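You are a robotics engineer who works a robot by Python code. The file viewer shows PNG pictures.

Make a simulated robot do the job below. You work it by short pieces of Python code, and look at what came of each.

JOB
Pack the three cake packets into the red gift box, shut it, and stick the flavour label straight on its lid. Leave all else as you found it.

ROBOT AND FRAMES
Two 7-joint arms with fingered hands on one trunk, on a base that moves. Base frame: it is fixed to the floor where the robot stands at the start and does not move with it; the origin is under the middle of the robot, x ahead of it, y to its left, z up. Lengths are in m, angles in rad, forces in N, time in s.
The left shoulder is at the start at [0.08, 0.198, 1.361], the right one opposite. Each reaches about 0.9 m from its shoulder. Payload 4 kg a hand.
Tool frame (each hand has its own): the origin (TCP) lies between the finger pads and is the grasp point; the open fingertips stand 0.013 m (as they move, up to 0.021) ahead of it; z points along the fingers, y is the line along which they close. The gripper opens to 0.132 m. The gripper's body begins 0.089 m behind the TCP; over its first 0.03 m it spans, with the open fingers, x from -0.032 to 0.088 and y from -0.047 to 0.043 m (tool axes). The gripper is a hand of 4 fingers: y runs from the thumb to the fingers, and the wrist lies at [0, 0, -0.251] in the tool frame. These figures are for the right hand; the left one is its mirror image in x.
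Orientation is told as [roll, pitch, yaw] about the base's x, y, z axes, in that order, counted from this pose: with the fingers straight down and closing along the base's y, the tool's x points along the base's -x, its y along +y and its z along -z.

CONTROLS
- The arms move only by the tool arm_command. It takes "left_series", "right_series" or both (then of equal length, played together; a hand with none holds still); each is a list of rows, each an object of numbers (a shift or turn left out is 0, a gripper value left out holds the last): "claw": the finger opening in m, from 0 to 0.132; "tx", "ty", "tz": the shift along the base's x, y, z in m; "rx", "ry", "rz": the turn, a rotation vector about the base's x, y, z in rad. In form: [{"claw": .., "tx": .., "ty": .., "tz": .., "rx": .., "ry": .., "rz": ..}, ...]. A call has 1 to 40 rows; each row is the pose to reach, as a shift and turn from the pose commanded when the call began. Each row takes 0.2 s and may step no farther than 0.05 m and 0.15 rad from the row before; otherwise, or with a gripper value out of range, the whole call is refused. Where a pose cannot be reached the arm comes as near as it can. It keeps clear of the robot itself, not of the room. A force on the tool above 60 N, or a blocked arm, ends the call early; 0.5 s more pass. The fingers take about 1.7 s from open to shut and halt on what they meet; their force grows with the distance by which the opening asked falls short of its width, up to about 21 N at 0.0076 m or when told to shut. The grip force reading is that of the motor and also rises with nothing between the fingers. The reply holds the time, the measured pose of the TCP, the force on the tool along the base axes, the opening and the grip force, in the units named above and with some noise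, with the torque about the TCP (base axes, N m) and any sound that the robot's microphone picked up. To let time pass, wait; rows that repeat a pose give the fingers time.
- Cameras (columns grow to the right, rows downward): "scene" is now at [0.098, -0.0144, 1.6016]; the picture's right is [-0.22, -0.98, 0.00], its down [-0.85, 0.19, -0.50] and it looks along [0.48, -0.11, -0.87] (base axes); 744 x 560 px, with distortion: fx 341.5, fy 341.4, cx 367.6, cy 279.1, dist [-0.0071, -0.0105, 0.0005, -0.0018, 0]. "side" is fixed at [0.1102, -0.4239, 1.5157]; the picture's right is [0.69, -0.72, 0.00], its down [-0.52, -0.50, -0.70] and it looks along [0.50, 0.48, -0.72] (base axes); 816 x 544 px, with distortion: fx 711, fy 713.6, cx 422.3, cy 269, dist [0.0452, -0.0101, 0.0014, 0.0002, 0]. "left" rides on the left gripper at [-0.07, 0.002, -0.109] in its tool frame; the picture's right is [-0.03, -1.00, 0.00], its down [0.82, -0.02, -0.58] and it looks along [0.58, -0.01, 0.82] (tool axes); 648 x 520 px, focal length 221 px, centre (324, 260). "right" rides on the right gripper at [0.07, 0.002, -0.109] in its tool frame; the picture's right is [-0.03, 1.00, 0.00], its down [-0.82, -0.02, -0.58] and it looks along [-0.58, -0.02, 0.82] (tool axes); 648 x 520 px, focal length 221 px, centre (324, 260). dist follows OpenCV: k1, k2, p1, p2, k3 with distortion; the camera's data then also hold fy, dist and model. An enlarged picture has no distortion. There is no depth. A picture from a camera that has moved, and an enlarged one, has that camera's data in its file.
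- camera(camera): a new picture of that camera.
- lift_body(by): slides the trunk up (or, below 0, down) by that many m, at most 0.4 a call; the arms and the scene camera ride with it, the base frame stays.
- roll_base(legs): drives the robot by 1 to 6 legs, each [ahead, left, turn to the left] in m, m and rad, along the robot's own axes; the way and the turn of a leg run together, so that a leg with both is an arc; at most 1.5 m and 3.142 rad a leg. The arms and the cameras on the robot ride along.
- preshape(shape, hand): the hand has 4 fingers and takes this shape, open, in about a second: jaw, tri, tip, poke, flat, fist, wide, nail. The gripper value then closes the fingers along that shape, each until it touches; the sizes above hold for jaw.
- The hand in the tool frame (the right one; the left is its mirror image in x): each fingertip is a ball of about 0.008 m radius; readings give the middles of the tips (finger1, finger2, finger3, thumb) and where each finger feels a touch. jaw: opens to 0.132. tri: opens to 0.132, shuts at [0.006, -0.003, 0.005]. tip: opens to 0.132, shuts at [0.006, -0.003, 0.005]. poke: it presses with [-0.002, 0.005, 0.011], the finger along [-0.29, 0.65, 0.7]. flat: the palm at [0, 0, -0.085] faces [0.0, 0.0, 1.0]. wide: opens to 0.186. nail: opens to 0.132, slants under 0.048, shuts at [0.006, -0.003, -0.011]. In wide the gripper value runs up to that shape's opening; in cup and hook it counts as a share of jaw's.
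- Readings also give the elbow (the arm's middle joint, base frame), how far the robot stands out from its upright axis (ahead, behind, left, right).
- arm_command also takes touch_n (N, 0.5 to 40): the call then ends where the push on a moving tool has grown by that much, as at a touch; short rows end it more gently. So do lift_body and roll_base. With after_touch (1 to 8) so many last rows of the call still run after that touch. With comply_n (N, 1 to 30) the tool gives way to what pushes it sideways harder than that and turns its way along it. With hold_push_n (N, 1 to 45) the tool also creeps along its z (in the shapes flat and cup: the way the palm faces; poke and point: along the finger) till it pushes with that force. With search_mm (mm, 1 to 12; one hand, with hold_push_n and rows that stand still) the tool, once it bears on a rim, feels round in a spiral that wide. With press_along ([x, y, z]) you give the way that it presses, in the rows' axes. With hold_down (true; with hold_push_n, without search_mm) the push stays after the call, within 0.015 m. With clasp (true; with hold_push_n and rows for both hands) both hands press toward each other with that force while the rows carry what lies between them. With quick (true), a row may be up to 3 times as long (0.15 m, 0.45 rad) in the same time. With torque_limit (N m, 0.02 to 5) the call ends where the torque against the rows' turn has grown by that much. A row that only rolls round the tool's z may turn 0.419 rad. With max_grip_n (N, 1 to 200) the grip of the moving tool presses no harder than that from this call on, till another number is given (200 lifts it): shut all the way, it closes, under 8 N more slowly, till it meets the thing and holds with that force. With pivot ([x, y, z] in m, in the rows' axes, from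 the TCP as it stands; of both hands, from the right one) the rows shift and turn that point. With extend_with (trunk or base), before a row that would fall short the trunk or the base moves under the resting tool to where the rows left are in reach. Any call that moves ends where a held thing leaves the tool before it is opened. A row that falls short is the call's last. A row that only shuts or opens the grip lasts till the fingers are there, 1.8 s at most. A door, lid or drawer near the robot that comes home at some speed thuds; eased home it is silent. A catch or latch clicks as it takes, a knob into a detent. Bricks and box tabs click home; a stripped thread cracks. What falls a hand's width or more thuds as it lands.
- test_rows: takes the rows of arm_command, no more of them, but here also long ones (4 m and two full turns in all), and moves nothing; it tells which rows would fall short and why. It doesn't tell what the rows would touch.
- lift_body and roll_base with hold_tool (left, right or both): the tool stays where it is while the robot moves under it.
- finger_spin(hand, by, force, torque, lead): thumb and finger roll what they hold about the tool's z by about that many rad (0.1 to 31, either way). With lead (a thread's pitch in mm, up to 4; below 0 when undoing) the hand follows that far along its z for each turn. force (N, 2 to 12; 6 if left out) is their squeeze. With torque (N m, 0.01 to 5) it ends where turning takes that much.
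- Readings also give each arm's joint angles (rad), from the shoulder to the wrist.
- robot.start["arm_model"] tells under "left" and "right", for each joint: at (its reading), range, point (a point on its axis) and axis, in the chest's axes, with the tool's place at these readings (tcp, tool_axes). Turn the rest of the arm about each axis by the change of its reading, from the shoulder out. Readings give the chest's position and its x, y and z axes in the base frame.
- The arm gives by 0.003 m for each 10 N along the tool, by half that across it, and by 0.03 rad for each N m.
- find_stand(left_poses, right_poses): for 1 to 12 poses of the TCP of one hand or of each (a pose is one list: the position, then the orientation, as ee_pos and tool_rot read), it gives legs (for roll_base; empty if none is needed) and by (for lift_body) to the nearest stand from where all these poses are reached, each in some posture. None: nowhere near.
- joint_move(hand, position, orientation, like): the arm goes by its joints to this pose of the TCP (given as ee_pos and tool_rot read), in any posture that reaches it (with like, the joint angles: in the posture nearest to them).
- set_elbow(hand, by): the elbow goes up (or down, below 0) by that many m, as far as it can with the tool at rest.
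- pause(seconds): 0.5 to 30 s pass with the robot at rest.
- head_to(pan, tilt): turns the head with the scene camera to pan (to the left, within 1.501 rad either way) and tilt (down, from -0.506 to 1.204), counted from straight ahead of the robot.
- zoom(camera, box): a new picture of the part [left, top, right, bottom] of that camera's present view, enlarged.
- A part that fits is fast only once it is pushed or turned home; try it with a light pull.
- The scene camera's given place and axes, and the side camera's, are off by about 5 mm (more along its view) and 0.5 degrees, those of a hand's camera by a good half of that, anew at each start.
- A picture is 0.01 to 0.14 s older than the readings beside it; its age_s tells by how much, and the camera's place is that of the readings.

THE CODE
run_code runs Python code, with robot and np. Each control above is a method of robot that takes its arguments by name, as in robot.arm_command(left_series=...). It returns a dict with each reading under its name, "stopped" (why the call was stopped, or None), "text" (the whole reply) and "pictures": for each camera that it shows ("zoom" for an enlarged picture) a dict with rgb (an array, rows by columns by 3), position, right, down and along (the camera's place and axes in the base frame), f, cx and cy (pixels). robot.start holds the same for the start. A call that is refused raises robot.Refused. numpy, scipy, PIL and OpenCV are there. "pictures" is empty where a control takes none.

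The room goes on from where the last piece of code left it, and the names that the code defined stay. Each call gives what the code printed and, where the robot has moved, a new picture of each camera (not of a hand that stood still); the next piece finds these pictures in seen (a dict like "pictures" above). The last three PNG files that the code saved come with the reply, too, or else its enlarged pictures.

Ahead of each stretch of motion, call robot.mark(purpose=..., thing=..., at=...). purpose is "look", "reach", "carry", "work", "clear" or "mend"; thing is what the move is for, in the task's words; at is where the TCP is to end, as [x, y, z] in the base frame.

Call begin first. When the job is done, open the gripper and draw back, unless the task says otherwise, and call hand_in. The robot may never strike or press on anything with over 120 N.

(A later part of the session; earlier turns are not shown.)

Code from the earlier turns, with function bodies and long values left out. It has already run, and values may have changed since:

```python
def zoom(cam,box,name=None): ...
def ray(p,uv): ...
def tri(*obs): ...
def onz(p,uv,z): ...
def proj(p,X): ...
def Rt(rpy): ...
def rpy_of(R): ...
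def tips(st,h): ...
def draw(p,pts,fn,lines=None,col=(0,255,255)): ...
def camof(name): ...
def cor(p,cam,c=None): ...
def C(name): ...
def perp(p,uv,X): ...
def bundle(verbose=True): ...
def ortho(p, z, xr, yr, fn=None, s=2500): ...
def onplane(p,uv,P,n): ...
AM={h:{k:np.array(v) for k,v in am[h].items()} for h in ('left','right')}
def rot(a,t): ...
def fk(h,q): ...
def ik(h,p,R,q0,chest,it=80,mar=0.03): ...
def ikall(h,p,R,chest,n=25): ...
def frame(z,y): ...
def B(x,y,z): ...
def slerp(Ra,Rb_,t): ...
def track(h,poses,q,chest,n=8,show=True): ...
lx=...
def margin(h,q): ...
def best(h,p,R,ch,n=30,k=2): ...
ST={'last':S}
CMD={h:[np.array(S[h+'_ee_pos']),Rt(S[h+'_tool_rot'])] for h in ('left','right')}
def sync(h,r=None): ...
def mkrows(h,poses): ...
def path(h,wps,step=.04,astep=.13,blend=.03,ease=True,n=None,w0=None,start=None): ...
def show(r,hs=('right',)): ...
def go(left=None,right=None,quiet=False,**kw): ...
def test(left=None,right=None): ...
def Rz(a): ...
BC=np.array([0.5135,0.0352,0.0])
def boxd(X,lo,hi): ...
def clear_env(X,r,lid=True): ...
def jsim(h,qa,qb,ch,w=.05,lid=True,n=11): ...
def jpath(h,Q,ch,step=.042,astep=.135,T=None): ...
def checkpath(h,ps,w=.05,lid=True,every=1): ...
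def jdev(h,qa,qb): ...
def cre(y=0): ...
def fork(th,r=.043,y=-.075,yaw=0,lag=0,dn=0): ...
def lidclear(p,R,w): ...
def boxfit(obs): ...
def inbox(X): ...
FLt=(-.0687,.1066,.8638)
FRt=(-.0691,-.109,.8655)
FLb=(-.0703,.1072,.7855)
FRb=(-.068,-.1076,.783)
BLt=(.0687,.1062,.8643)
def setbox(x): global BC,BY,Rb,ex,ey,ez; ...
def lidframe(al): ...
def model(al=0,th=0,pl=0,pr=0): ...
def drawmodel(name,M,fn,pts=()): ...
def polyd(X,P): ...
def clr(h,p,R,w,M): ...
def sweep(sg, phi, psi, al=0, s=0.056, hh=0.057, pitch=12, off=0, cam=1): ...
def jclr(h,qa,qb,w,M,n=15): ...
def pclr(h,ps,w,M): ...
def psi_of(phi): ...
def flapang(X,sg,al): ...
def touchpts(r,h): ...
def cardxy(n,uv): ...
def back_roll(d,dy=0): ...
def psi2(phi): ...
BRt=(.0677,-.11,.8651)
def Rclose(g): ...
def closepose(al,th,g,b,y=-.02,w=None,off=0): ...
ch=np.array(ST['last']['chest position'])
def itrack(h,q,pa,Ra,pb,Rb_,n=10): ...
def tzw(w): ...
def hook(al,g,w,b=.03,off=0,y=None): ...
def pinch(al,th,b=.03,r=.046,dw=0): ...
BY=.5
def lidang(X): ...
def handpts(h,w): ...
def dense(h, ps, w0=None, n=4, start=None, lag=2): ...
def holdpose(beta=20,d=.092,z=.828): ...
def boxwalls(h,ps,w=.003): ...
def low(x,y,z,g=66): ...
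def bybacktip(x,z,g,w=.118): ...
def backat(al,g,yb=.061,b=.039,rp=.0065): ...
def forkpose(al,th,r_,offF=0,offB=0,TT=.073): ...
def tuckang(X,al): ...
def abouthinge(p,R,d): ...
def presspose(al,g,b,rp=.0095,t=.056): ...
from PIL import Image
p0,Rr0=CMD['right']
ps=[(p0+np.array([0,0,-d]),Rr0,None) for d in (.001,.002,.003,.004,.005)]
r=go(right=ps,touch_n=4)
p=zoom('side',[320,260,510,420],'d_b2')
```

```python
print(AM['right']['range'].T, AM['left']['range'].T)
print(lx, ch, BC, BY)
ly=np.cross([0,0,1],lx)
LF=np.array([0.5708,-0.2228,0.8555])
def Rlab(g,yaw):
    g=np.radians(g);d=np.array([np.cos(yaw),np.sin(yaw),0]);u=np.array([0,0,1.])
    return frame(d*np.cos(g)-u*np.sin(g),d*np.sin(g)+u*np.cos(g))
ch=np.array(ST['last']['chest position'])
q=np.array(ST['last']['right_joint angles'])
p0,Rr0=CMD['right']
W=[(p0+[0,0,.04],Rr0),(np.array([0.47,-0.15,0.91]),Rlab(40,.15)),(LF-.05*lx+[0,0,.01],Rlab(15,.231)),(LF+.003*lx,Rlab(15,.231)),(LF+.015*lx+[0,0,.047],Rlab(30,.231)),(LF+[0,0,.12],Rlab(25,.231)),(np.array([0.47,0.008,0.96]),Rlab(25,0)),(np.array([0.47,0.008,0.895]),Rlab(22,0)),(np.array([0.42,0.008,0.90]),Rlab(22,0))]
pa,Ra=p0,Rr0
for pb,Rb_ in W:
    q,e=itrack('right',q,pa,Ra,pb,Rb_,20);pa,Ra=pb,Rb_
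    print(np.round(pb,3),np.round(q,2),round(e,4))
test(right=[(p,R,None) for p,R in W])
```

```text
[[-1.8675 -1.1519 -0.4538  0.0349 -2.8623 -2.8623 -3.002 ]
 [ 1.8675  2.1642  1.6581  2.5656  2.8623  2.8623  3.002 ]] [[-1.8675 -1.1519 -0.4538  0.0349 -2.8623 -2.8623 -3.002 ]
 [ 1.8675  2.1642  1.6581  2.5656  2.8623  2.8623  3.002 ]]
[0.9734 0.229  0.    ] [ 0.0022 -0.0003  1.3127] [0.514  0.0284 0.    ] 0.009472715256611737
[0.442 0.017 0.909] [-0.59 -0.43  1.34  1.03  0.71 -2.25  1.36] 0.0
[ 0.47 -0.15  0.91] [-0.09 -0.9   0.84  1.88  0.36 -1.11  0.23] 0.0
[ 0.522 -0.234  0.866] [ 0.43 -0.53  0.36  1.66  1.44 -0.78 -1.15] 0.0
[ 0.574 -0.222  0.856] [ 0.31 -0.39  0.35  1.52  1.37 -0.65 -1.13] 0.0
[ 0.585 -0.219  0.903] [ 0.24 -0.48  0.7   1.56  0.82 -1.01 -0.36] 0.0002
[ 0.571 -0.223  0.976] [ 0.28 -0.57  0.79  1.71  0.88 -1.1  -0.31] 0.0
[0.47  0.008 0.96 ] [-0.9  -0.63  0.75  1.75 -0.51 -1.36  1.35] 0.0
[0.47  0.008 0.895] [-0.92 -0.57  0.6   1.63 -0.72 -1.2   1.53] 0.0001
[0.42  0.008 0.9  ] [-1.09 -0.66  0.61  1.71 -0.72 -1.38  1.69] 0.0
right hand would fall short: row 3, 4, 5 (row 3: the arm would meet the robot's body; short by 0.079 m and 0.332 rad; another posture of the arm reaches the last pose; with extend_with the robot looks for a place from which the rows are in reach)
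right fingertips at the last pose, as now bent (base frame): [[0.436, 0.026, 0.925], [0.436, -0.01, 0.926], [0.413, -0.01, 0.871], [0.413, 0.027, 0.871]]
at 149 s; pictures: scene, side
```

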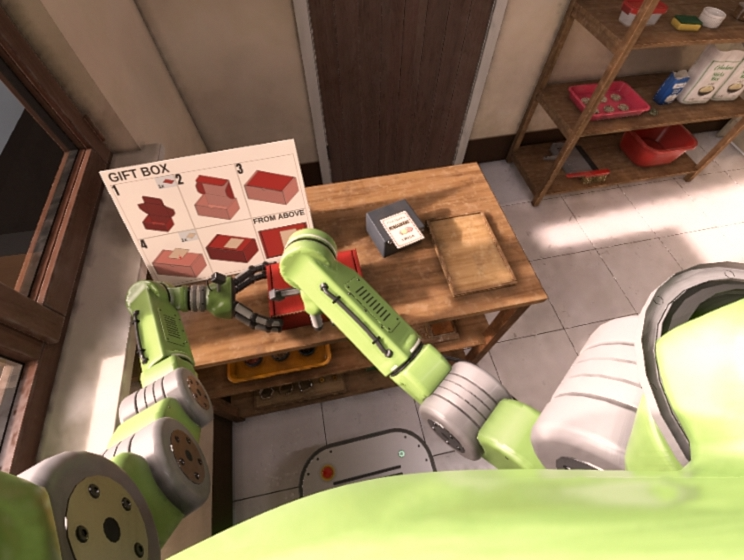

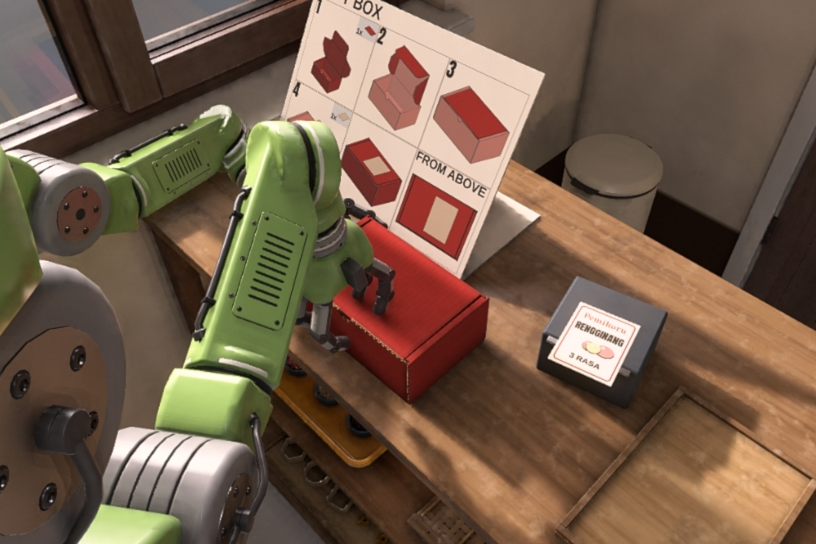

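```python
def tst(left=None,right=None):
    a={};n=max(len(left or []),len(right or []))
    for h,ps in (('left',left),('right',right)):
        if ps: a[h+'_series']=mkrows(h,list(ps)+[ps[-1]]*(n-len(ps)))
    t=robot.test_rows(**a)['text'];return ' / '.join(l for l in t.split('\n') if 'fingertips at' not in l)
def elb(h,q): 
    _,_,P,A=fk(h,q);return P[3]+ch
for g in (10,15,20,25,30):
  for nm,mid in (('a',[(np.array([0.47,-0.15,0.91]),Rlab(40,.15))]),('b',[(np.array([0.47,-0.15,0.93]),Rlab(55,-.1)),(np.array([0.50,-0.24,0.89]),Rlab(35,0))]),('c',[(np.array([0.47,-0.15,0.93]),Rlab(55,.4)),(np.array([0.51,-0.24,0.89]),Rlab(35,.4))])):
    zt=Rlab(g,.231)[:,2]
    W=[(p0+[0,0,.04],Rr0)]+mid+[(LF-.03*zt,Rlab(g,.231)),(LF+.003*lx,Rlab(g,.231))]
    print(g,nm,len(W),tst(right=[(p,R,None) for p,R in W]))
for g in (10,20,30):
    for qq in best('right',LF,Rlab(g,.231),ch,40,3): print(g,np.round(qq,2),np.round(elb('right',qq),3))
```

```text
10 a 4 right hand would fall short: row 3, 4 (row 3: the arm would meet the robot's body; short by 0.085 m and 0.384 rad; another posture of the arm reaches the last pose; with extend_with the robot looks for a place from which the rows are in reach)
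10 b 5 every row is in reach
10 c 5 every row is in reach
15 a 4 right hand would fall short: row 3, 4 (row 3: the arm would meet the robot's body; short by 0.084 m and 0.314 rad; another posture of the arm reaches the last pose; with extend_with the robot looks for a place from which the rows are in reach)
15 b 5 every row is in reach
15 c 5 every row is in reach
20 a 4 every row is in reach
20 b 5 every row is in reach
20 c 5 every row is in reach
25 a 4 every row is in reach
25 b 5 every row is in reach
25 c 5 every row is in reach
30 a 4 every row is in reach
30 b 5 every row is in reach
30 c 5 every row is in reach
10 [ 0.32 -0.37  0.3   1.49 -1.83  0.63  1.42] [ 0.048 -0.186  0.979]
10 [ 0.32 -0.32  0.2   1.55 -1.85  0.63  1.44] [ 0.047 -0.185  0.975]
10 [ 0.32 -0.58  0.75  1.16 -1.68  0.63  1.24] [ 0.056 -0.188  1.006]
10 [ 0.32 -0.39  0.34  1.47  1.64 -0.63 -1.41] [ 0.049 -0.186  0.98 ]
10 [ 0.32 -0.36  0.28  1.5   1.63 -0.63 -1.39] [ 0.048 -0.186  0.978]
10 [ 0.32 -0.34  0.24  1.53  1.62 -0.63 -1.38] [ 0.048 -0.186  0.976]
20 [ 0.3  -0.51  0.6   1.42 -2.3   0.69  1.84] [ 0.052 -0.188  0.995]
20 [ 0.3  -0.51  0.6   1.42 -2.31  0.69  1.84] [ 0.052 -0.188  0.995]
20 [ 0.3  -0.39  0.36  1.59 -2.37  0.72  1.9 ] [ 0.05  -0.187  0.981]
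20 [ 0.3  -0.35  0.28  1.64  1.14 -0.73 -0.86] [ 0.049 -0.187  0.978]
20 [ 0.3  -0.44  0.45  1.53  1.16 -0.71 -0.9 ] [ 0.05  -0.187  0.986]
20 [ 0.3  -0.45  0.48  1.51  1.17 -0.7  -0.91] [ 0.05  -0.187  0.988]
30 [ 0.27 -0.79  1.26  0.97 -2.53  0.71  1.99] [ 0.071 -0.194  1.054]
30 [ 0.27 -0.6   0.85  1.34 -2.68  0.84  2.11] [ 0.064 -0.192  1.013]
30 [ 0.27 -0.52  0.69  1.46 -2.72  0.87  2.14] [ 0.063 -0.192  1.   ]
30 [ 0.27 -0.35  0.35  1.68  0.86 -0.94 -0.47] [ 0.062 -0.192  0.98 ]
30 [ 0.27 -0.35  0.37  1.67  0.86 -0.93 -0.47] [ 0.062 -0.192  0.981]
30 [ 0.27 -0.36  0.37  1.67  0.86 -0.93 -0.47] [ 0.062 -0.192  0.981]
at 149 s; pictures: scene, side
```

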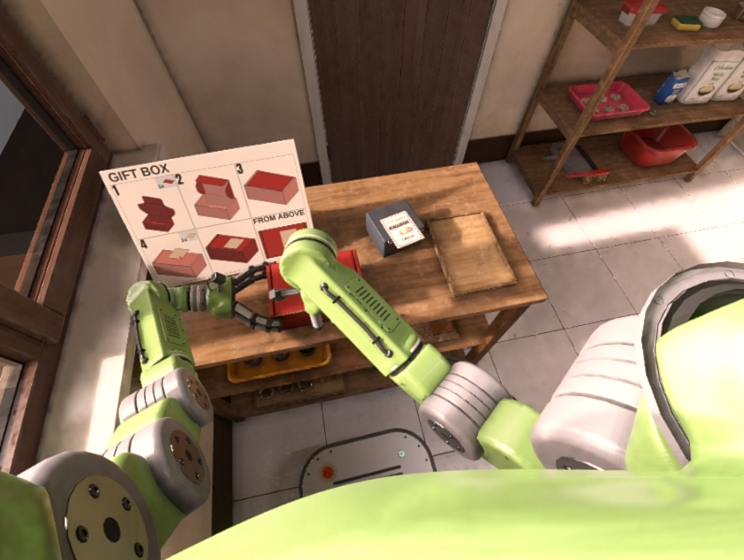

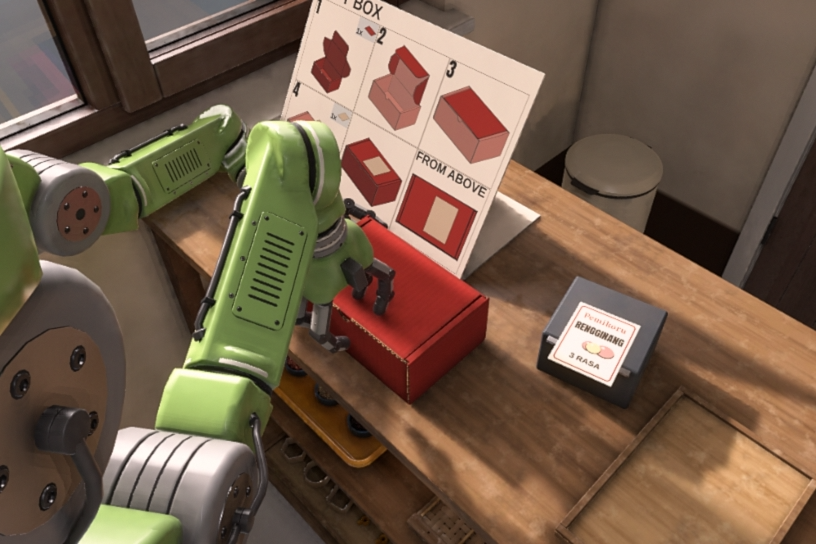

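```python
p0,Rr0=CMD['right']
pA=np.array([0.448,-0.02,0.915]);RA=Rlab(75,-.02)
robot.mark(purpose='clear',thing='lid of the red gift box',at=list(pA))
ps=path('right',[(p0+[0,0,.03],Rr0),(pA,RA)],step=.03)
print(len(ps),tst(right=ps))
r=go(right=ps)
p=zoom('side',[320,220,510,420],'d_b3');Image.fromarray(p['rgb']).save('z1.png')
```

```text
4 every row is in reach
t 150.0 stopped None
right p [0.4476, -0.0174, 0.915] rot [0.257, 0.004, -1.585] F [-0.3, -0.1, -0.5] T [0.01, -0.02, -0.03] w 0.0435 g 0.1 
   q [-0.534, -0.557, 1.349, 1.187, 0.635, -2.185, 1.278] cmd [ 0.448 -0.02   0.915]
  | left_touch: [[-0.0201, 0.0696, -0.0168], [0.018, 0.0701, -0.0019], [0.0181, -0.0712, -0.0015], [-0.0173, -0.0712, -0.0114]]
  | right joints allow a turn about the tool's z of: [1.745, -4.538]
  | chest position: [0.0023, 0.0005, 1.3055]
at 150 s; pictures: scene, right, side, z1.png
```

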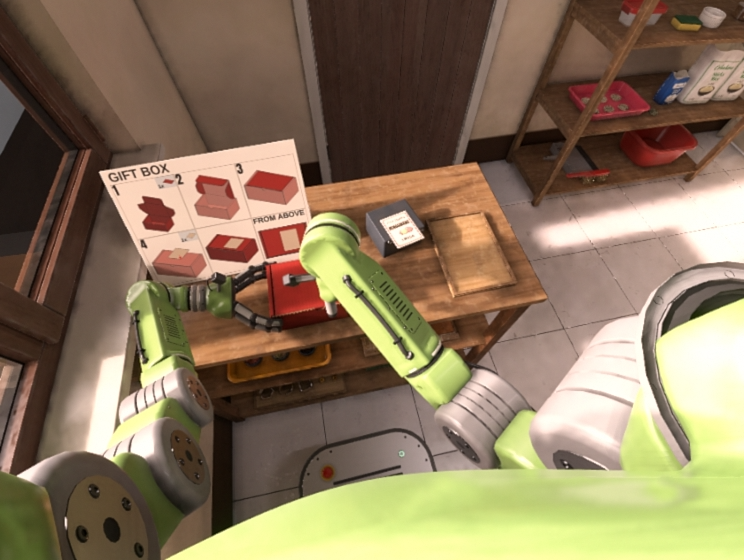

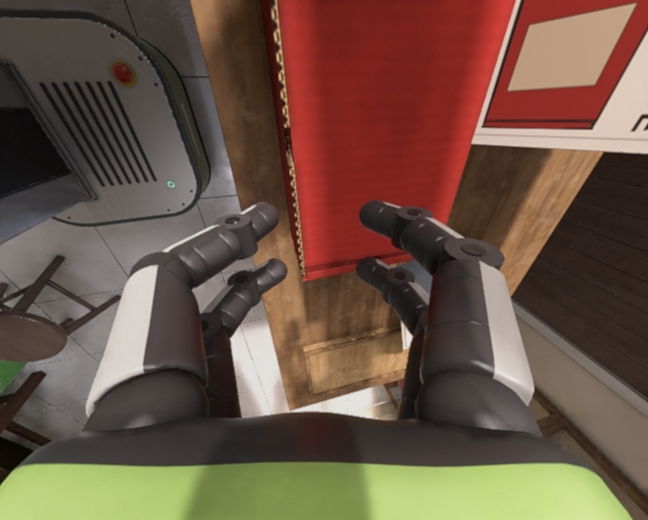

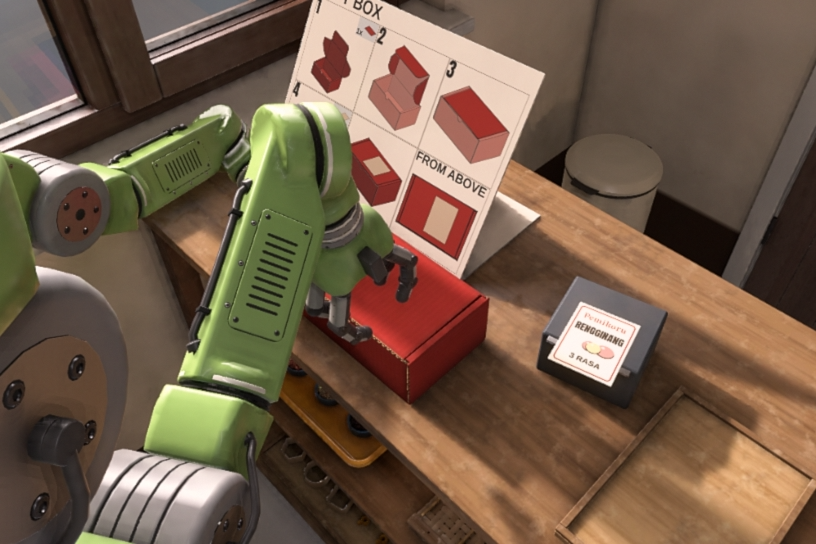

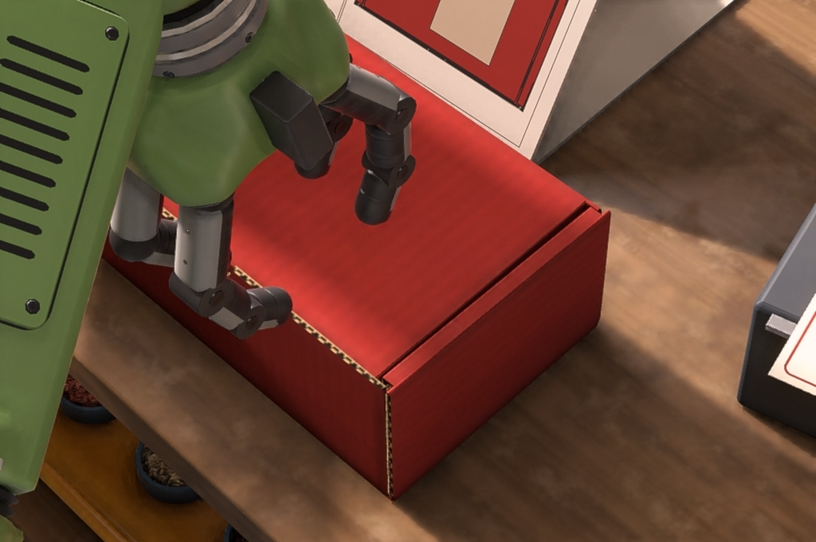

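```python
p=zoom('side',[535,290,665,400],'d_l2');Image.fromarray(p['rgb']).save('z1.png')
p=zoom('scene',[350,190,450,265],'s_l2');Image.fromarray(p['rgb']).save('z2.png')
p=zoom('scene',[130,200,310,290],'s_c2');Image.fromarray(p['rgb']).save('z3.png')
```

```text
at 150 s; pictures: z1.png, z2.png, z3.png
```

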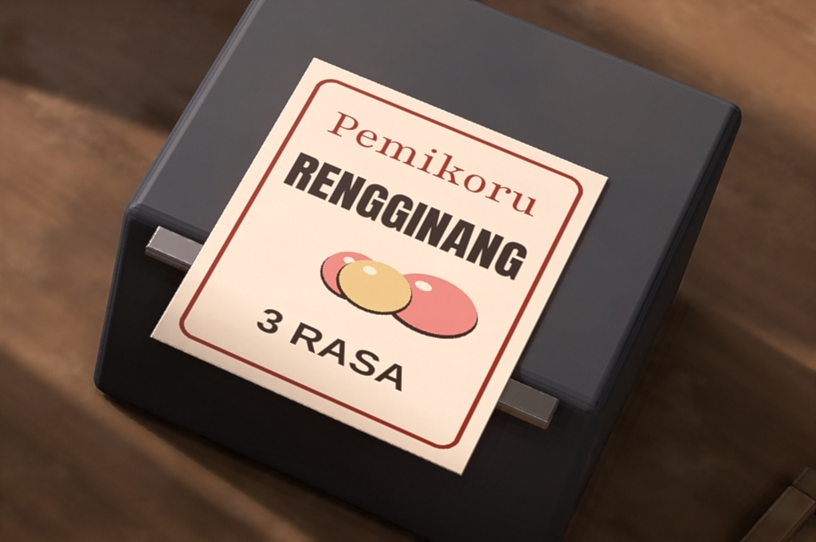

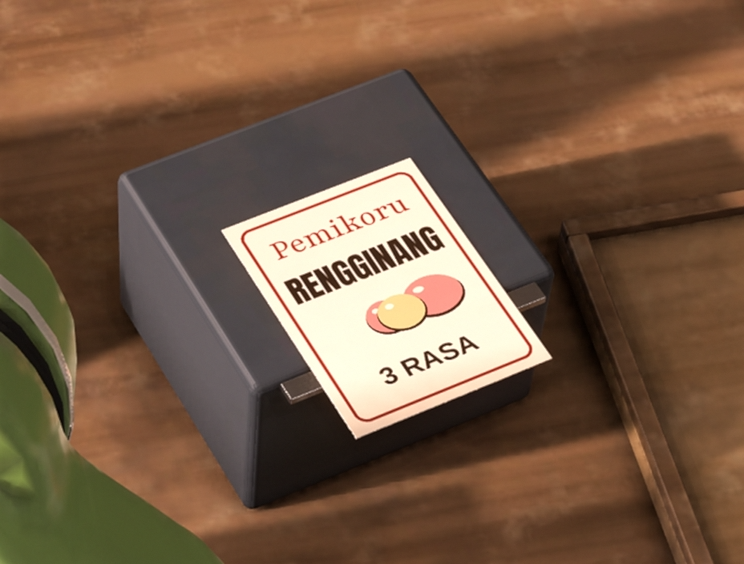

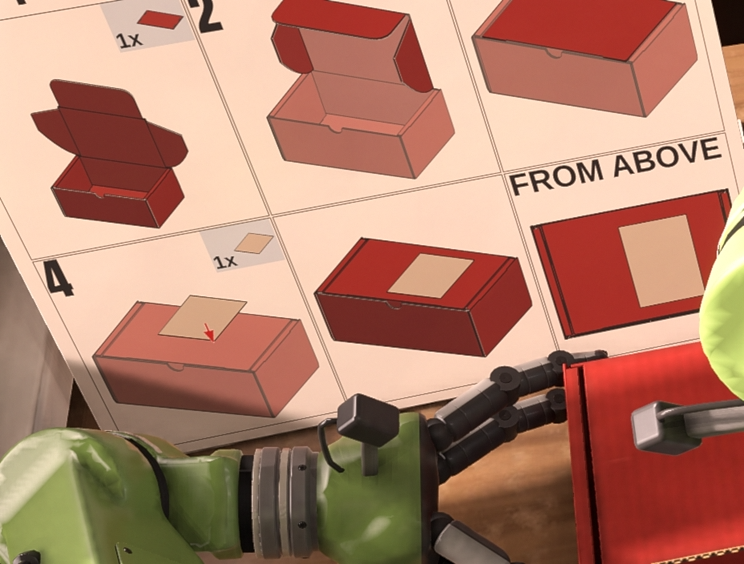

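```python
D,S=C('d_l2'),C('s_l2')
pts=dict(BL=((314,58),(221,230)),BR=((608,178),(411,158)),FL=((150,336),(356,438)),FR=((462,474),(552,359)),
 plL=((146,247),(289,400)),plR=((547,422),(545,296)),plLb=((158,226),(281,385)),plRb=((558,400),(535,283)))
LP={}
for k,(a,b) in pts.items():
    X,e=tri((D,a),(S,b));LP[k]=X;print(k,np.round(X,4),e)
d=(LP['BL']-LP['FL']+LP['BR']-LP['FR'])/2;print(d,np.linalg.norm(d),np.arctan2(d[1],d[0]))
d=(LP['BL']-LP['BR']+LP['FL']-LP['FR'])/2;print(d,np.linalg.norm(d),np.arctan2(d[1],d[0])-np.pi/2)
LF=(LP['FL']+LP['FR'])/2;print(LF)
for k in LP: print(k,np.round([(LP[k]-LF)@lx,(LP[k]-LF)@ly,LP[k][2]],4))
```

```text
BL [ 0.6597 -0.1633  0.855 ] [0.0, 0.0]
BR [ 0.6761 -0.2373  0.8555] [0.0, 0.0]
FL [ 0.5621 -0.1859  0.8559] [0.0003, 0.0003]
FR [ 0.5795 -0.2597  0.8552] [0.0, 0.0]
plL [ 0.5839 -0.1686  0.8537] [0.0001, 0.0001]
plR [ 0.6058 -0.2655  0.8547] [0.0004, 0.0004]
plLb [ 0.59   -0.1672  0.8548] [0.0, 0.0]
plRb [ 0.6125 -0.264   0.8545] [0.0001, 0.0001]
[ 0.0971  0.0225 -0.0003] 0.09967615821389442 0.22789737565600615
[-0.0169  0.0739  0.0001] 0.0757840905588486 0.22512687984343582
[ 0.5708 -0.2228  0.8556]
BL [0.1002 0.0376 0.855 ]
BR [ 0.0992 -0.0382  0.8555]
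FL [-0.      0.0379  0.8559]
FR [ 0.     -0.0379  0.8552]
plL [0.0252 0.0498 0.8537]
plR [ 0.0243 -0.0496  0.8547]
plLb [0.0314 0.0497 0.8548]
plRb [ 0.0312 -0.0497  0.8545]
at 150 s; pictures: none, as the robot has not moved
```

```python
YL=0.227;lx=np.array([np.cos(YL),np.sin(YL),0]);ly=np.cross([0,0,1],lx)
G=15;RG=Rlab(G,YL);zt=RG[:,2]
pinch=LF+0.0105*lx
pG=pinch-0.005*zt
pPre=pG-0.04*lx+np.array([0,0,.002])
print(pG,pPre)
psR=path('right',[(np.array([0.47,-0.15,0.925]),Rlab(54,-.05),.04),(np.array([0.51,-0.23,0.882]),Rlab(32,.08),.034),(pPre,RG,.03)],step=.035,astep=.11)
pl,Rl=CMD['left'];print(np.round(Rl,3))
def RL(g):
    g=np.radians(g);return frame([0,-np.cos(g),-np.sin(g)],Rl[:,1])
LW=[(pl+[0,.025,.03],RL(22)),(np.array([.52,.16,.915]),RL(40)),(np.array([.53,.145,.935]),RL(55))]
pL=path('left',LW,step=.025,astep=.1,w0=.1)
cl=[]
for p_,R_,_ in pL:
    cl.append((p_,R_,float(np.interp(p_[2],[0.875,0.935],[.166,.04]))))
psL=[(pl,Rl,.166)]*4+cl
print(len(psR),len(psL))
M=model(90,90,91,95)
for p_,R_,c in psL[3:]: print(np.round(p_,3),round(c,3),clr('left',p_,R_,c,M))
for p_,R_,c in psR: print(np.round(p_,3),round(c,3),clr('right',p_,R_,c,M))
print(tst(left=psL,right=psR))
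```

```text
[ 0.5763 -0.2215  0.8569] [ 0.5373 -0.2305  0.8589]
[[ 0.003  1.    -0.009]
 [ 0.342 -0.01  -0.94 ]
 [-0.94   0.    -0.342]]
12 13
[0.514 0.127 0.828] 0.166 {'table': 0.019, 'box': 0.006, 'disp': 0.254, 'card': 0.018, 'sill': 0.064, 'lid': 0.014, 'tuck': 0.015, 'L': 0.012, 'R': 0.181}
[0.514 0.136 0.839] 0.166 {'table': 0.03, 'box': 0.009, 'disp': 0.263, 'card': 0.023, 'sill': 0.068, 'lid': 0.014, 'tuck': 0.018, 'L': 0.014, 'R': 0.19}
[0.514 0.149 0.857] 0.166 {'table': 0.047, 'box': 0.015, 'disp': 0.276, 'card': 0.031, 'sill': 0.079, 'lid': 0.021, 'tuck': 0.027, 'L': 0.022, 'R': 0.204}
[0.516 0.154 0.874] 0.166 {'table': 0.065, 'box': 0.025, 'disp': 0.281, 'card': 0.039, 'sill': 0.114, 'lid': 0.033, 'tuck': 0.036, 'L': 0.033, 'R': 0.21}
[0.517 0.157 0.891] 0.132 {'table': 0.078, 'box': 0.016, 'disp': 0.279, 'card': 0.058, 'sill': 0.134, 'lid': 0.027, 'tuck': 0.031, 'L': 0.027, 'R': 0.203}
[0.52  0.158 0.907] 0.1 {'table': 0.094, 'box': 0.026, 'disp': 0.285, 'card': 0.078, 'sill': 0.147, 'lid': 0.035, 'tuck': 0.041, 'L': 0.035, 'R': 0.206}
[0.522 0.156 0.918] 0.075 {'table': 0.107, 'box': 0.035, 'disp': 0.287, 'card': 0.093, 'sill': 0.164, 'lid': 0.043, 'tuck': 0.053, 'L': 0.043, 'R': 0.206}
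[0.526 0.151 0.926] 0.058 {'table': 0.116, 'box': 0.041, 'disp': 0.285, 'card': 0.1, 'sill': 0.185, 'lid': 0.047, 'tuck': 0.063, 'L': 0.047, 'R': 0.203}
[0.529 0.147 0.932] 0.046 {'table': 0.122, 'box': 0.046, 'disp': 0.282, 'card': 0.105, 'sill': 0.204, 'lid': 0.051, 'tuck': 0.07, 'L': 0.051, 'R': 0.2}
[0.53  0.145 0.935] 0.04 {'table': 0.126, 'box': 0.049, 'disp': 0.281, 'card': 0.107, 'sill': 0.214, 'lid': 0.053, 'tuck': 0.074, 'L': 0.053, 'R': 0.199}
[ 0.451 -0.04   0.917] 0.043 {'table': 0.108, 'box': 0.033, 'disp': 0.132, 'card': 0.179, 'sill': 0.442, 'lid': 0.034, 'tuck': 0.034, 'L': 0.144, 'R': 0.042}
[ 0.457 -0.073  0.919] 0.042 {'table': 0.108, 'box': 0.03, 'disp': 0.11, 'card': 0.184, 'sill': 0.472, 'lid': 0.031, 'tuck': 0.031, 'L': 0.175, 'R': 0.038}
[ 0.463 -0.107  0.922] 0.041 {'table': 0.109, 'box': 0.029, 'disp': 0.096, 'card': 0.195, 'sill': 0.502, 'lid': 0.033, 'tuck': 0.035, 'L': 0.206, 'R': 0.036}
[ 0.469 -0.139  0.923] 0.04 {'table': 0.108, 'box': 0.044, 'disp': 0.09, 'card': 0.209, 'sill': 0.53, 'lid': 0.053, 'tuck': 0.056, 'L': 0.226, 'R': 0.054}
[ 0.477 -0.165  0.917] 0.039 {'table': 0.101, 'box': 0.062, 'disp': 0.083, 'card': 0.218, 'sill': 0.552, 'lid': 0.072, 'tuck': 0.077, 'L': 0.241, 'R': 0.072}
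[ 0.488 -0.186  0.906] 0.037 {'table': 0.088, 'box': 0.079, 'disp': 0.07, 'card': 0.224, 'sill': 0.569, 'lid': 0.09, 'tuck': 0.094, 'L': 0.252, 'R': 0.09}
[ 0.498 -0.207  0.894] 0.036 {'table': 0.076, 'box': 0.099, 'disp': 0.061, 'card': 0.231, 'sill': 0.588, 'lid': 0.109, 'tuck': 0.111, 'L': 0.266, 'R': 0.11}
[ 0.509 -0.224  0.884] 0.034 {'table': 0.065, 'box': 0.098, 'disp': 0.052, 'card': 0.239, 'sill': 0.605, 'lid': 0.107, 'tuck': 0.11, 'L': 0.279, 'R': 0.111}
[ 0.518 -0.23   0.875] 0.033 {'table': 0.054, 'box': 0.095, 'disp': 0.043, 'card': 0.238, 'sill': 0.613, 'lid': 0.105, 'tuck': 0.109, 'L': 0.285, 'R': 0.109}
[ 0.527 -0.23   0.868] 0.032 {'table': 0.044, 'box': 0.091, 'disp': 0.034, 'card': 0.233, 'sill': 0.617, 'lid': 0.103, 'tuck': 0.106, 'L': 0.288, 'R': 0.106}
[ 0.534 -0.23   0.862] 0.031 {'table': 0.036, 'box': 0.09, 'disp': 0.027, 'card': 0.229, 'sill': 0.62, 'lid': 0.102, 'tuck': 0.106, 'L': 0.291, 'R': 0.105}
[ 0.537 -0.231  0.859] 0.03 {'table': 0.031, 'box': 0.09, 'disp': 0.024, 'card': 0.227, 'sill': 0.622, 'lid': 0.102, 'tuck': 0.106, 'L': 0.293, 'R': 0.106}
every row is in reach
at 150 s; pictures: scene, side
```

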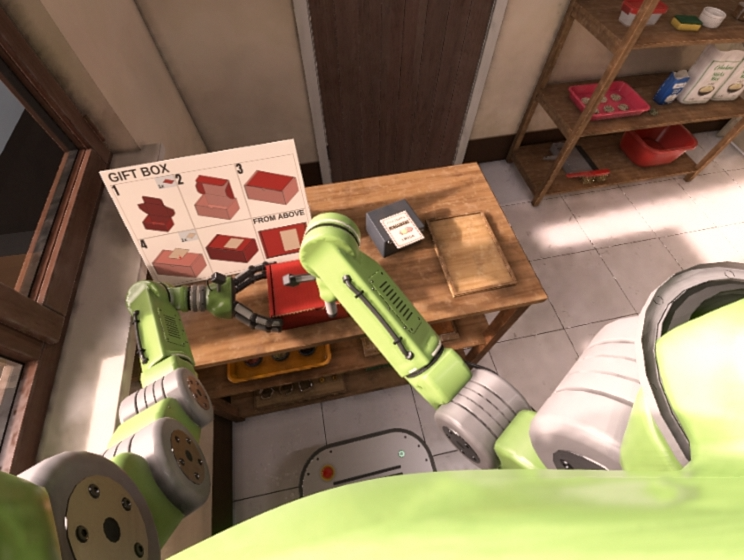

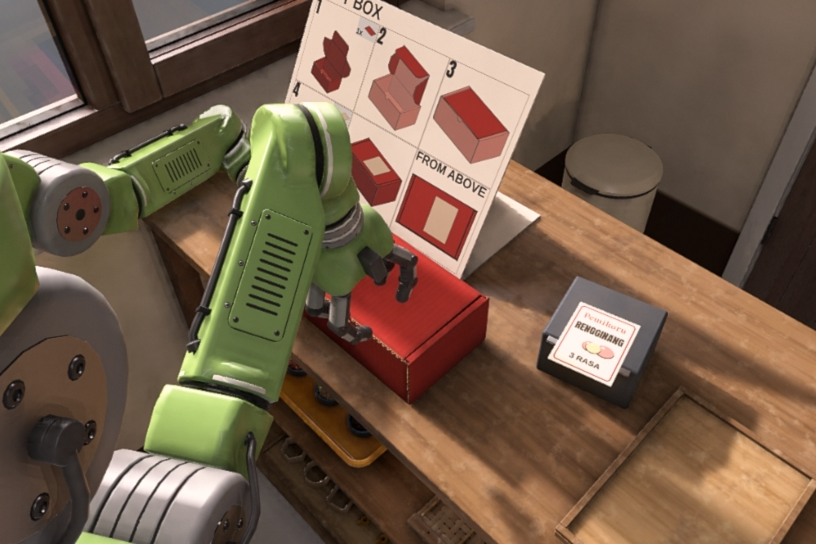

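```python
robot.mark(purpose='clear',thing='red gift box',at=list(pl))
r=go(left=[(pl,Rl,.166)])
if not r['stopped'] and r['left_width']>.155:
    robot.mark(purpose='reach',thing='flavour label',at=list(pPre))
    cl=[(p_,R_,float(np.interp(p_[2],[0.885,0.935],[.166,.045]))) for p_,R_,_ in path('left',LW,step=.025,astep=.1,w0=.1,n=len(psR))]
    r=go(left=cl,right=psR)
    print(np.round(tips(r,'right'),4))
```

```text
t 151.4 stopped None
left p [0.5129, 0.1291, 0.828] rot [-0.003, -1.229, -1.575] F [0.2, -0.4, -0.9] T [-0.05, 0.0, 0.02] w 0.168 g 0.0 
   q [0.368, 0.375, 0.145, 0.812, 1.984, -2.311, 0.485] cmd [0.5139 0.127  0.8285]
  | left_mean force: [-0.17, 0.06, -0.28]
  | right_mean force: [0.05, 0.05, -0.1]
  | left joints allow a turn about the tool's z of: [3.491, -2.793]
  | chest position: [0.0023, 0.0006, 1.3055]
t 153.9 stopped stopped in row 8 (right hand): the arm was blocked (arm near the robot's body); the commanded pose is now the measured one
left p [0.5205, 0.1595, 0.9077] rot [0.009, -0.901, -1.581] F [0.2, -0.1, -0.6] T [0.0, 0.03, 0.0] w 0.0992 g 3.9 
   q [0.347, 0.117, 0.646, 1.04, 2.014, -2.616, 1.044] cmd [0.5205 0.1595 0.9077]
right p [0.4981, -0.2076, 0.8972] rot [0.9, -0.001, -1.527] F [0.4, 0.0, -0.1] T [0.01, 0.03, -0.04] w 0.0344 g 0.0 
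   q [0.093, -0.754, 0.74, 1.874, 0.438, -1.133, 0.15] cmd [ 0.4981 -0.2076  0.8972]
  | left joints allow a turn about the tool's z of: [4.189, -2.443]
  | right joints allow a turn about the tool's z of: [2.967, -3.142]
  | chest position: [0.0016, 0.0018, 1.2931]
  | stops so far: 1
  | stopped in row 8 (right hand): the arm was blocked (arm near the robot's body); the commanded pose is now the measured one
[[ 0.5172 -0.1889  0.9144]
 [ 0.5177 -0.2246  0.9135]
 [ 0.4881 -0.2262  0.8738]
 [ 0.4859 -0.1892  0.8745]]
at 154 s; pictures: scene, right, left, side
```

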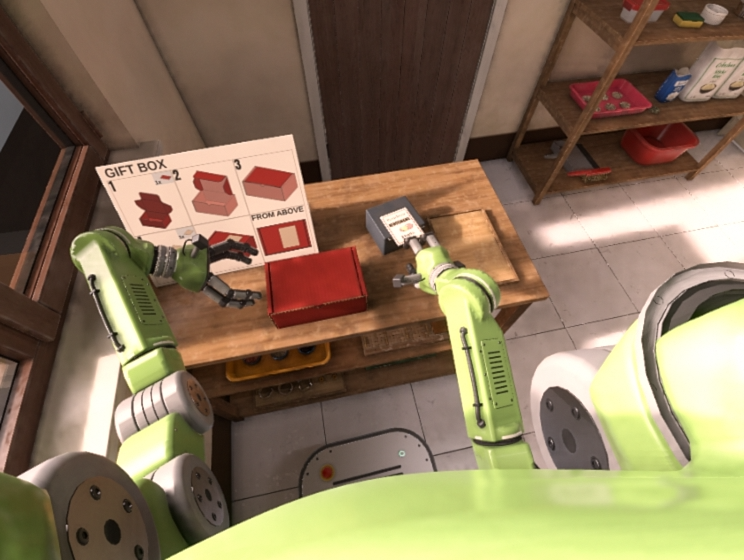

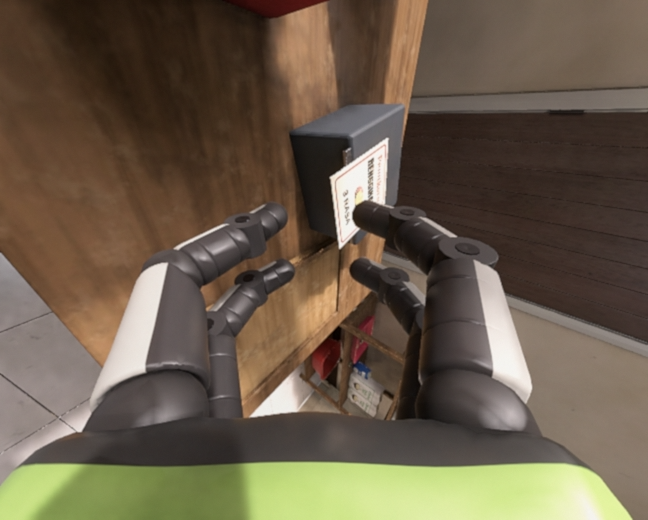

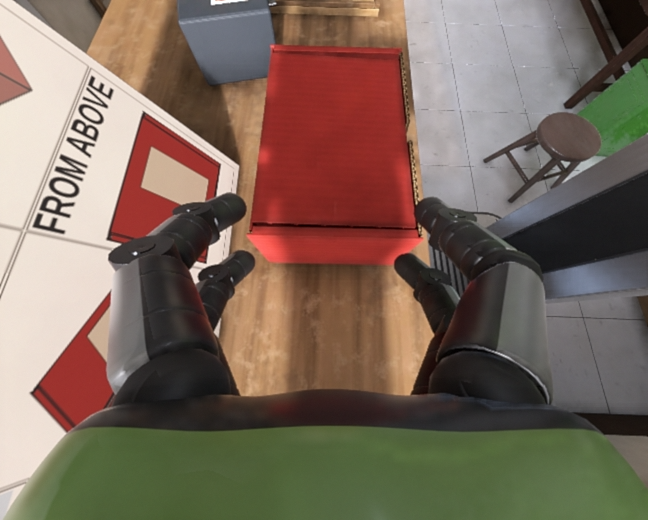

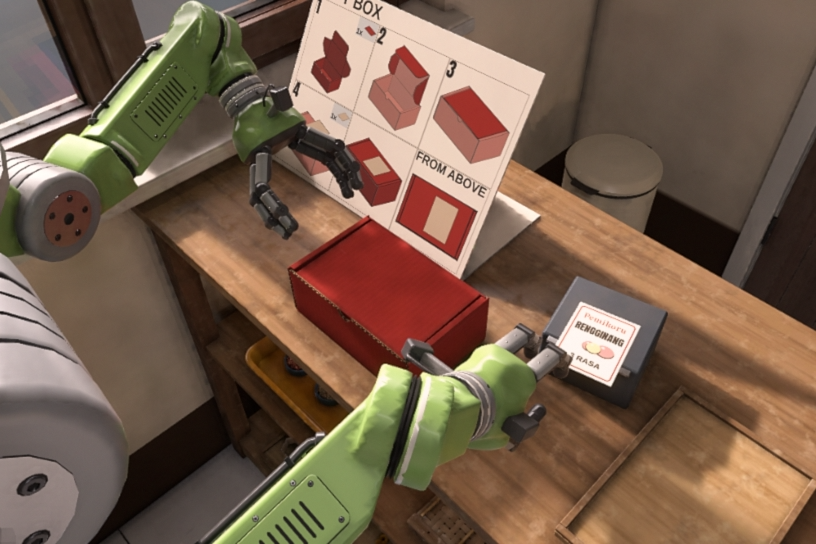

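```python
r=ST['last'];ch=np.array(r['chest position']);q=np.array(r['right_joint angles'])
print(r['text'])
_,_,P,A=fk('right',q);print(np.round(P+ch,3));print(np.round(A,2))
for back in (0,.06,.1):
    chs=ch.copy();ch=chs-[back,0,0]
    qq,e=ik('right',CMD['right'][0],CMD['right'][1],q,ch);pa,Ra=CMD['right']
    print('back',back,np.round(qq,2))
    for pb,Rb_ in [(pPre,RG),(pG,RG),(pG+.012*lx+[0,0,.047],Rlab(30,YL)),(pG+[0,0,.09],Rlab(25,YL)),(np.array([0.47,0.008,0.94]),Rlab(25,0)),(np.array([0.47,0.008,0.895]),Rlab(22,0)),(np.array([0.42,0.008,0.90]),Rlab(22,0))]:
        qs=[]
        for t in np.linspace(0,1,11)[1:]:
            qq,e=ik('right',pa+(pb-pa)*t,slerp(Ra,Rb_,t),qq,ch);qs.append(qq)
        pa,Ra=pb,Rb_
        _,_,P,A=fk('right',qq)
        print('  ',np.round(qq,2),'min|q6|',np.round(np.abs(np.array(qs)[:,5]).min(),2),np.round(P[2]+chs,2),np.round(P[3]+chs,2))
    ch=chs
print(tst(right=path('right',[(np.array([0.525,-0.228,0.875]),Rlab(30,.12)),(pPre,RG)],step=.02,astep=.07)))
```

```text
t: 153.9
left_ee_pos: [0.5205, 0.1595, 0.9077]
left_tool_rot: [0.009, -0.901, -1.581]
left_ft_force: [0.2, -0.1, -0.6]
left_wrist_torque: [0.0, 0.03, 0.0]
left_width: 0.0992
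left_grasp_force: 3.9
left_shape: wide
left_fingertips: [[-0.0176, 0.0551, 0.005], [0.0179, 0.0525, 0.0047], [0.0183, -0.0529, 0.0059], [-0.0178, -0.0557, 0.0053]]
left_joint angles: [0.347, 0.117, 0.646, 1.04, 2.014, -2.616, 1.044]
left_elbow: [0.2324, 0.2525, 1.0329]
right_ee_pos: [0.4981, -0.2076, 0.8972]
right_tool_rot: [0.9, -0.001, -1.527]
right_ft_force: [0.4, 0.0, -0.1]
right_wrist_torque: [0.01, 0.03, -0.04]
right_width: 0.0344
right_grasp_force: 0.0
right_shape: jaw
right_fingertips: [[0.0178, 0.0259, 0.0049], [-0.0179, 0.0245, 0.0046], [-0.0181, -0.0251, 0.0061], [0.0189, -0.0248, 0.0052]]
right_joint angles: [0.093, -0.754, 0.74, 1.874, 0.438, -1.133, 0.15]
right_elbow: [-0.0022, -0.191, 1.0031]
left joints allow a turn about the tool's z of: [4.189, -2.443]
right joints allow a turn about the tool's z of: [2.967, -3.142]
trunk travel left (down, up): [-0.705, 0.135]
robot x, y, heading: [0.0003, -0.0007, -0.001]
stands out: [0.595, 0.275, 0.415, 0.275]
chest position: [0.0016, 0.0018, 1.2931]
chest axes: [[1.0, 0.0, -0.0014], [0.0, 1.0, -0.0004], [0.0014, 0.0004, 1.0]]
head pan, tilt: [-0.216, 1.051]
stops so far: 1
stopped in row 8 (right hand): the arm was blocked (arm near the robot's body); the commanded pose is now the measured one
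[[ 0.08  -0.196  1.393]
 [ 0.08  -0.196  1.293]
 [-0.034 -0.185  1.171]
 [-0.    -0.188  1.002]
 [ 0.103 -0.198  0.996]
 [ 0.301 -0.216  1.055]
 [ 0.356 -0.214  1.012]]
[[ 0.    0.   -1.  ]
 [-0.09 -1.   -0.  ]
 [-0.09 -1.   -0.  ]
 [-0.09 -1.   -0.  ]
 [ 0.95 -0.09  0.29]
 [ 0.51 -0.83 -0.21]
 [ 0.78  0.03 -0.62]]
back 0 [ 0.09 -0.75  0.74  1.87  0.44 -1.13  0.15]
   [ 0.39 -0.47  0.32  1.68  1.38 -0.75 -1.08] min|q6| 0.74 [ 0.01 -0.17  1.14] [ 0.02 -0.17  0.97]
   [ 0.3  -0.37  0.32  1.59  1.29 -0.66 -1.03] min|q6| 0.66 [ 0.02 -0.18  1.14] [ 0.05 -0.19  0.97]
   [ 0.24 -0.43  0.64  1.63  0.8  -1.06 -0.3 ] min|q6| 0.69 [ 0.01 -0.18  1.14] [ 0.08 -0.2   0.98]
   [ 0.27 -0.5   0.67  1.73  0.87 -1.07 -0.32] min|q6| 1.06 [ 0.   -0.17  1.15] [ 0.07 -0.19  0.99]
   [-0.9  -0.58  0.67  1.79 -0.51 -1.36  1.34] min|q6| 0.85 [ 0.02 -0.27  1.15] [ 0.05 -0.23  0.99]
   [-0.92 -0.55  0.56  1.7  -0.68 -1.22  1.48] min|q6| 1.22 [ 0.03 -0.27  1.15] [ 0.05 -0.24  0.98]
   [-1.09 -0.64  0.56  1.79 -0.69 -1.4   1.64] min|q6| 1.24 [ 0.03 -0.28  1.16] [ 0.04 -0.26  0.99]
back 0.06 [ 0.07 -0.56  0.76  1.68  0.43 -1.16  0.19]
   [ 0.31 -0.3   0.32  1.53  1.29 -0.68 -1.02] min|q6| 0.68 [ 0.03 -0.18  1.13] [ 0.07 -0.19  0.97]
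   [ 0.25 -0.19  0.31  1.42  1.24 -0.61 -0.99] min|q6| 0.61 [ 0.05 -0.19  1.13] [ 0.1  -0.2   0.97]
   [ 0.2  -0.24  0.63  1.43  0.76 -1.03 -0.27] min|q6| 0.63 [ 0.04 -0.19  1.13] [ 0.14 -0.21  0.99]
   [ 0.23 -0.31  0.67  1.54  0.82 -1.03 -0.29] min|q6| 1.03 [ 0.03 -0.18  1.13] [ 0.12 -0.21  0.99]
   [-0.74 -0.45  0.68  1.66 -0.45 -1.22  1.18] min|q6| 0.88 [ 0.03 -0.25  1.14] [ 0.08 -0.2   0.99]
   [-0.76 -0.42  0.56  1.58 -0.64 -1.07  1.31] min|q6| 1.07 [ 0.03 -0.24  1.14] [ 0.07 -0.2   0.98]
   [-0.89 -0.54  0.57  1.69 -0.67 -1.2   1.44] min|q6| 1.08 [ 0.03 -0.26  1.15] [ 0.05 -0.23  0.98]
back 0.1 [ 0.06 -0.42  0.75  1.55  0.42 -1.16  0.2 ]
   [ 0.27 -0.18  0.31  1.42  1.25 -0.64 -1.  ] min|q6| 0.64 [ 0.05 -0.19  1.13] [ 0.11 -0.2   0.97]
   [ 0.22 -0.06  0.29  1.3   1.23 -0.57 -1.  ] min|q6| 0.57 [ 0.07 -0.19  1.13] [ 0.14 -0.21  0.97]
   [ 0.18 -0.1   0.6   1.29  0.74 -0.99 -0.28] min|q6| 0.6 [ 0.06 -0.19  1.13] [ 0.18 -0.21  1.  ]
   [ 0.2  -0.17  0.65  1.4   0.79 -1.   -0.29] min|q6| 0.99 [ 0.05 -0.19  1.13] [ 0.16 -0.21  0.99]
   [-0.66 -0.36  0.68  1.55 -0.42 -1.15  1.1 ] min|q6| 0.88 [ 0.03 -0.23  1.14] [ 0.1  -0.18  0.99]
   [-0.67 -0.33  0.56  1.48 -0.61 -0.99  1.23] min|q6| 0.99 [ 0.04 -0.23  1.13] [ 0.1  -0.18  0.98]
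   [-0.78 -0.46  0.58  1.61 -0.64 -1.1   1.33] min|q6| 1.0 [ 0.03 -0.25  1.14] [ 0.07 -0.21  0.98]
every row is in reach
at 154 s; pictures: scene, side
```

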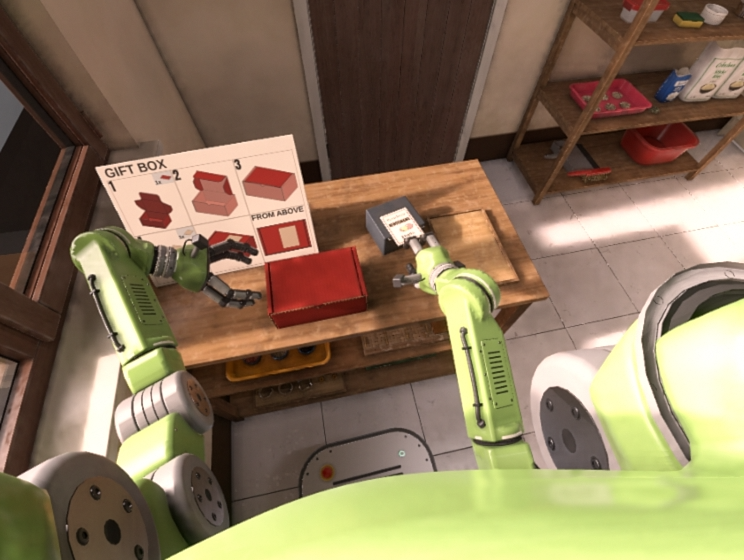

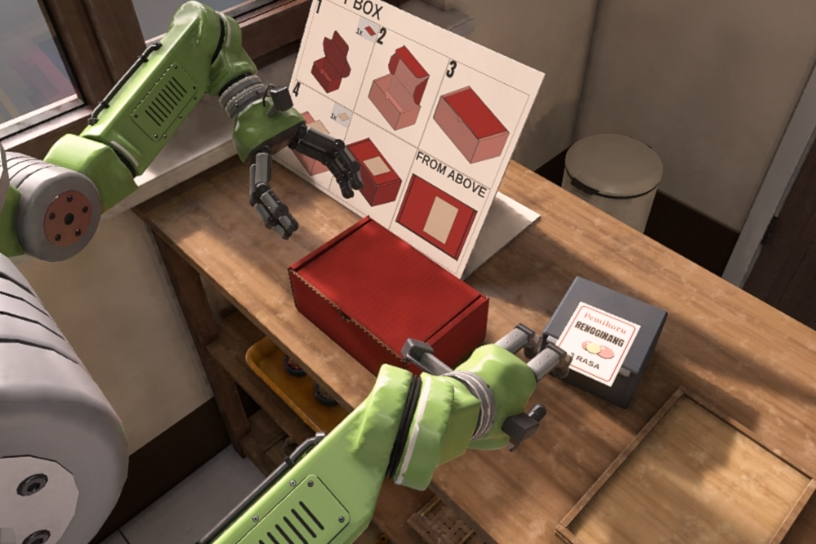

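```python
p=zoom('side',[275,205,500,395],'d_b4');Image.fromarray(p['rgb']).save('z1.png')
p=zoom('scene',[255,238,377,334],'s_b4');Image.fromarray(p['rgb']).save('z2.png')
print(FLt,FRt,FLb,FRb,BRt,BLt)
for back in (0,.07,.1):
  for nm,R_ in (('y||x',RL(90)),('y||y',frame([0,0,-1],[0,1,0])),('y||-y',frame([0,0,-1],[0,-1,0]))):
    chs=ch.copy();ch=chs-[back,0,0]
    qq,e=itrack('left',np.array(ST['last']['left_joint angles']),CMD['left'][0],CMD['left'][1],np.array([.55,.008,.878]),R_,20)
    ch=chs;print(back,nm,np.round(qq,2),round(e,4))
```

```text
(-0.0687, 0.1066, 0.8638) (-0.0691, -0.109, 0.8655) (-0.0703, 0.1072, 0.7855) (-0.068, -0.1076, 0.783) (0.0677, -0.11, 0.8651) (0.0687, 0.1062, 0.8643)
0 y||x [-0.39  0.35  0.51  1.08  1.   -2.52  1.37] 0.0
0 y||y [-0.39  0.25  0.79  0.83  0.89 -2.37  2.85] 0.0
0 y||-y [-0.39  0.54  0.1   1.36  1.12 -2.66 -0.07] 0.0
0.07 y||x [-0.34  0.7   0.25  0.83  0.81 -2.24  1.14] 0.0
0.07 y||y [-0.34  0.64  0.46  0.65  0.76 -2.16  2.67] 0.0001
0.07 y||-y [-0.34  0.8   0.02  1.    0.84 -2.3  -0.39] 0.0
0.1 y||x [-0.32  0.9   0.11  0.67  0.7  -2.07  1.02] 0.0001
0.1 y||y [-0.32  0.85  0.28  0.51  0.67 -2.01  2.56] 0.0002
0.1 y||-y [-0.32  0.97 -0.07  0.8   0.72 -2.11 -0.52] 0.0
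at 154 s; pictures: z1.png, z2.png
```

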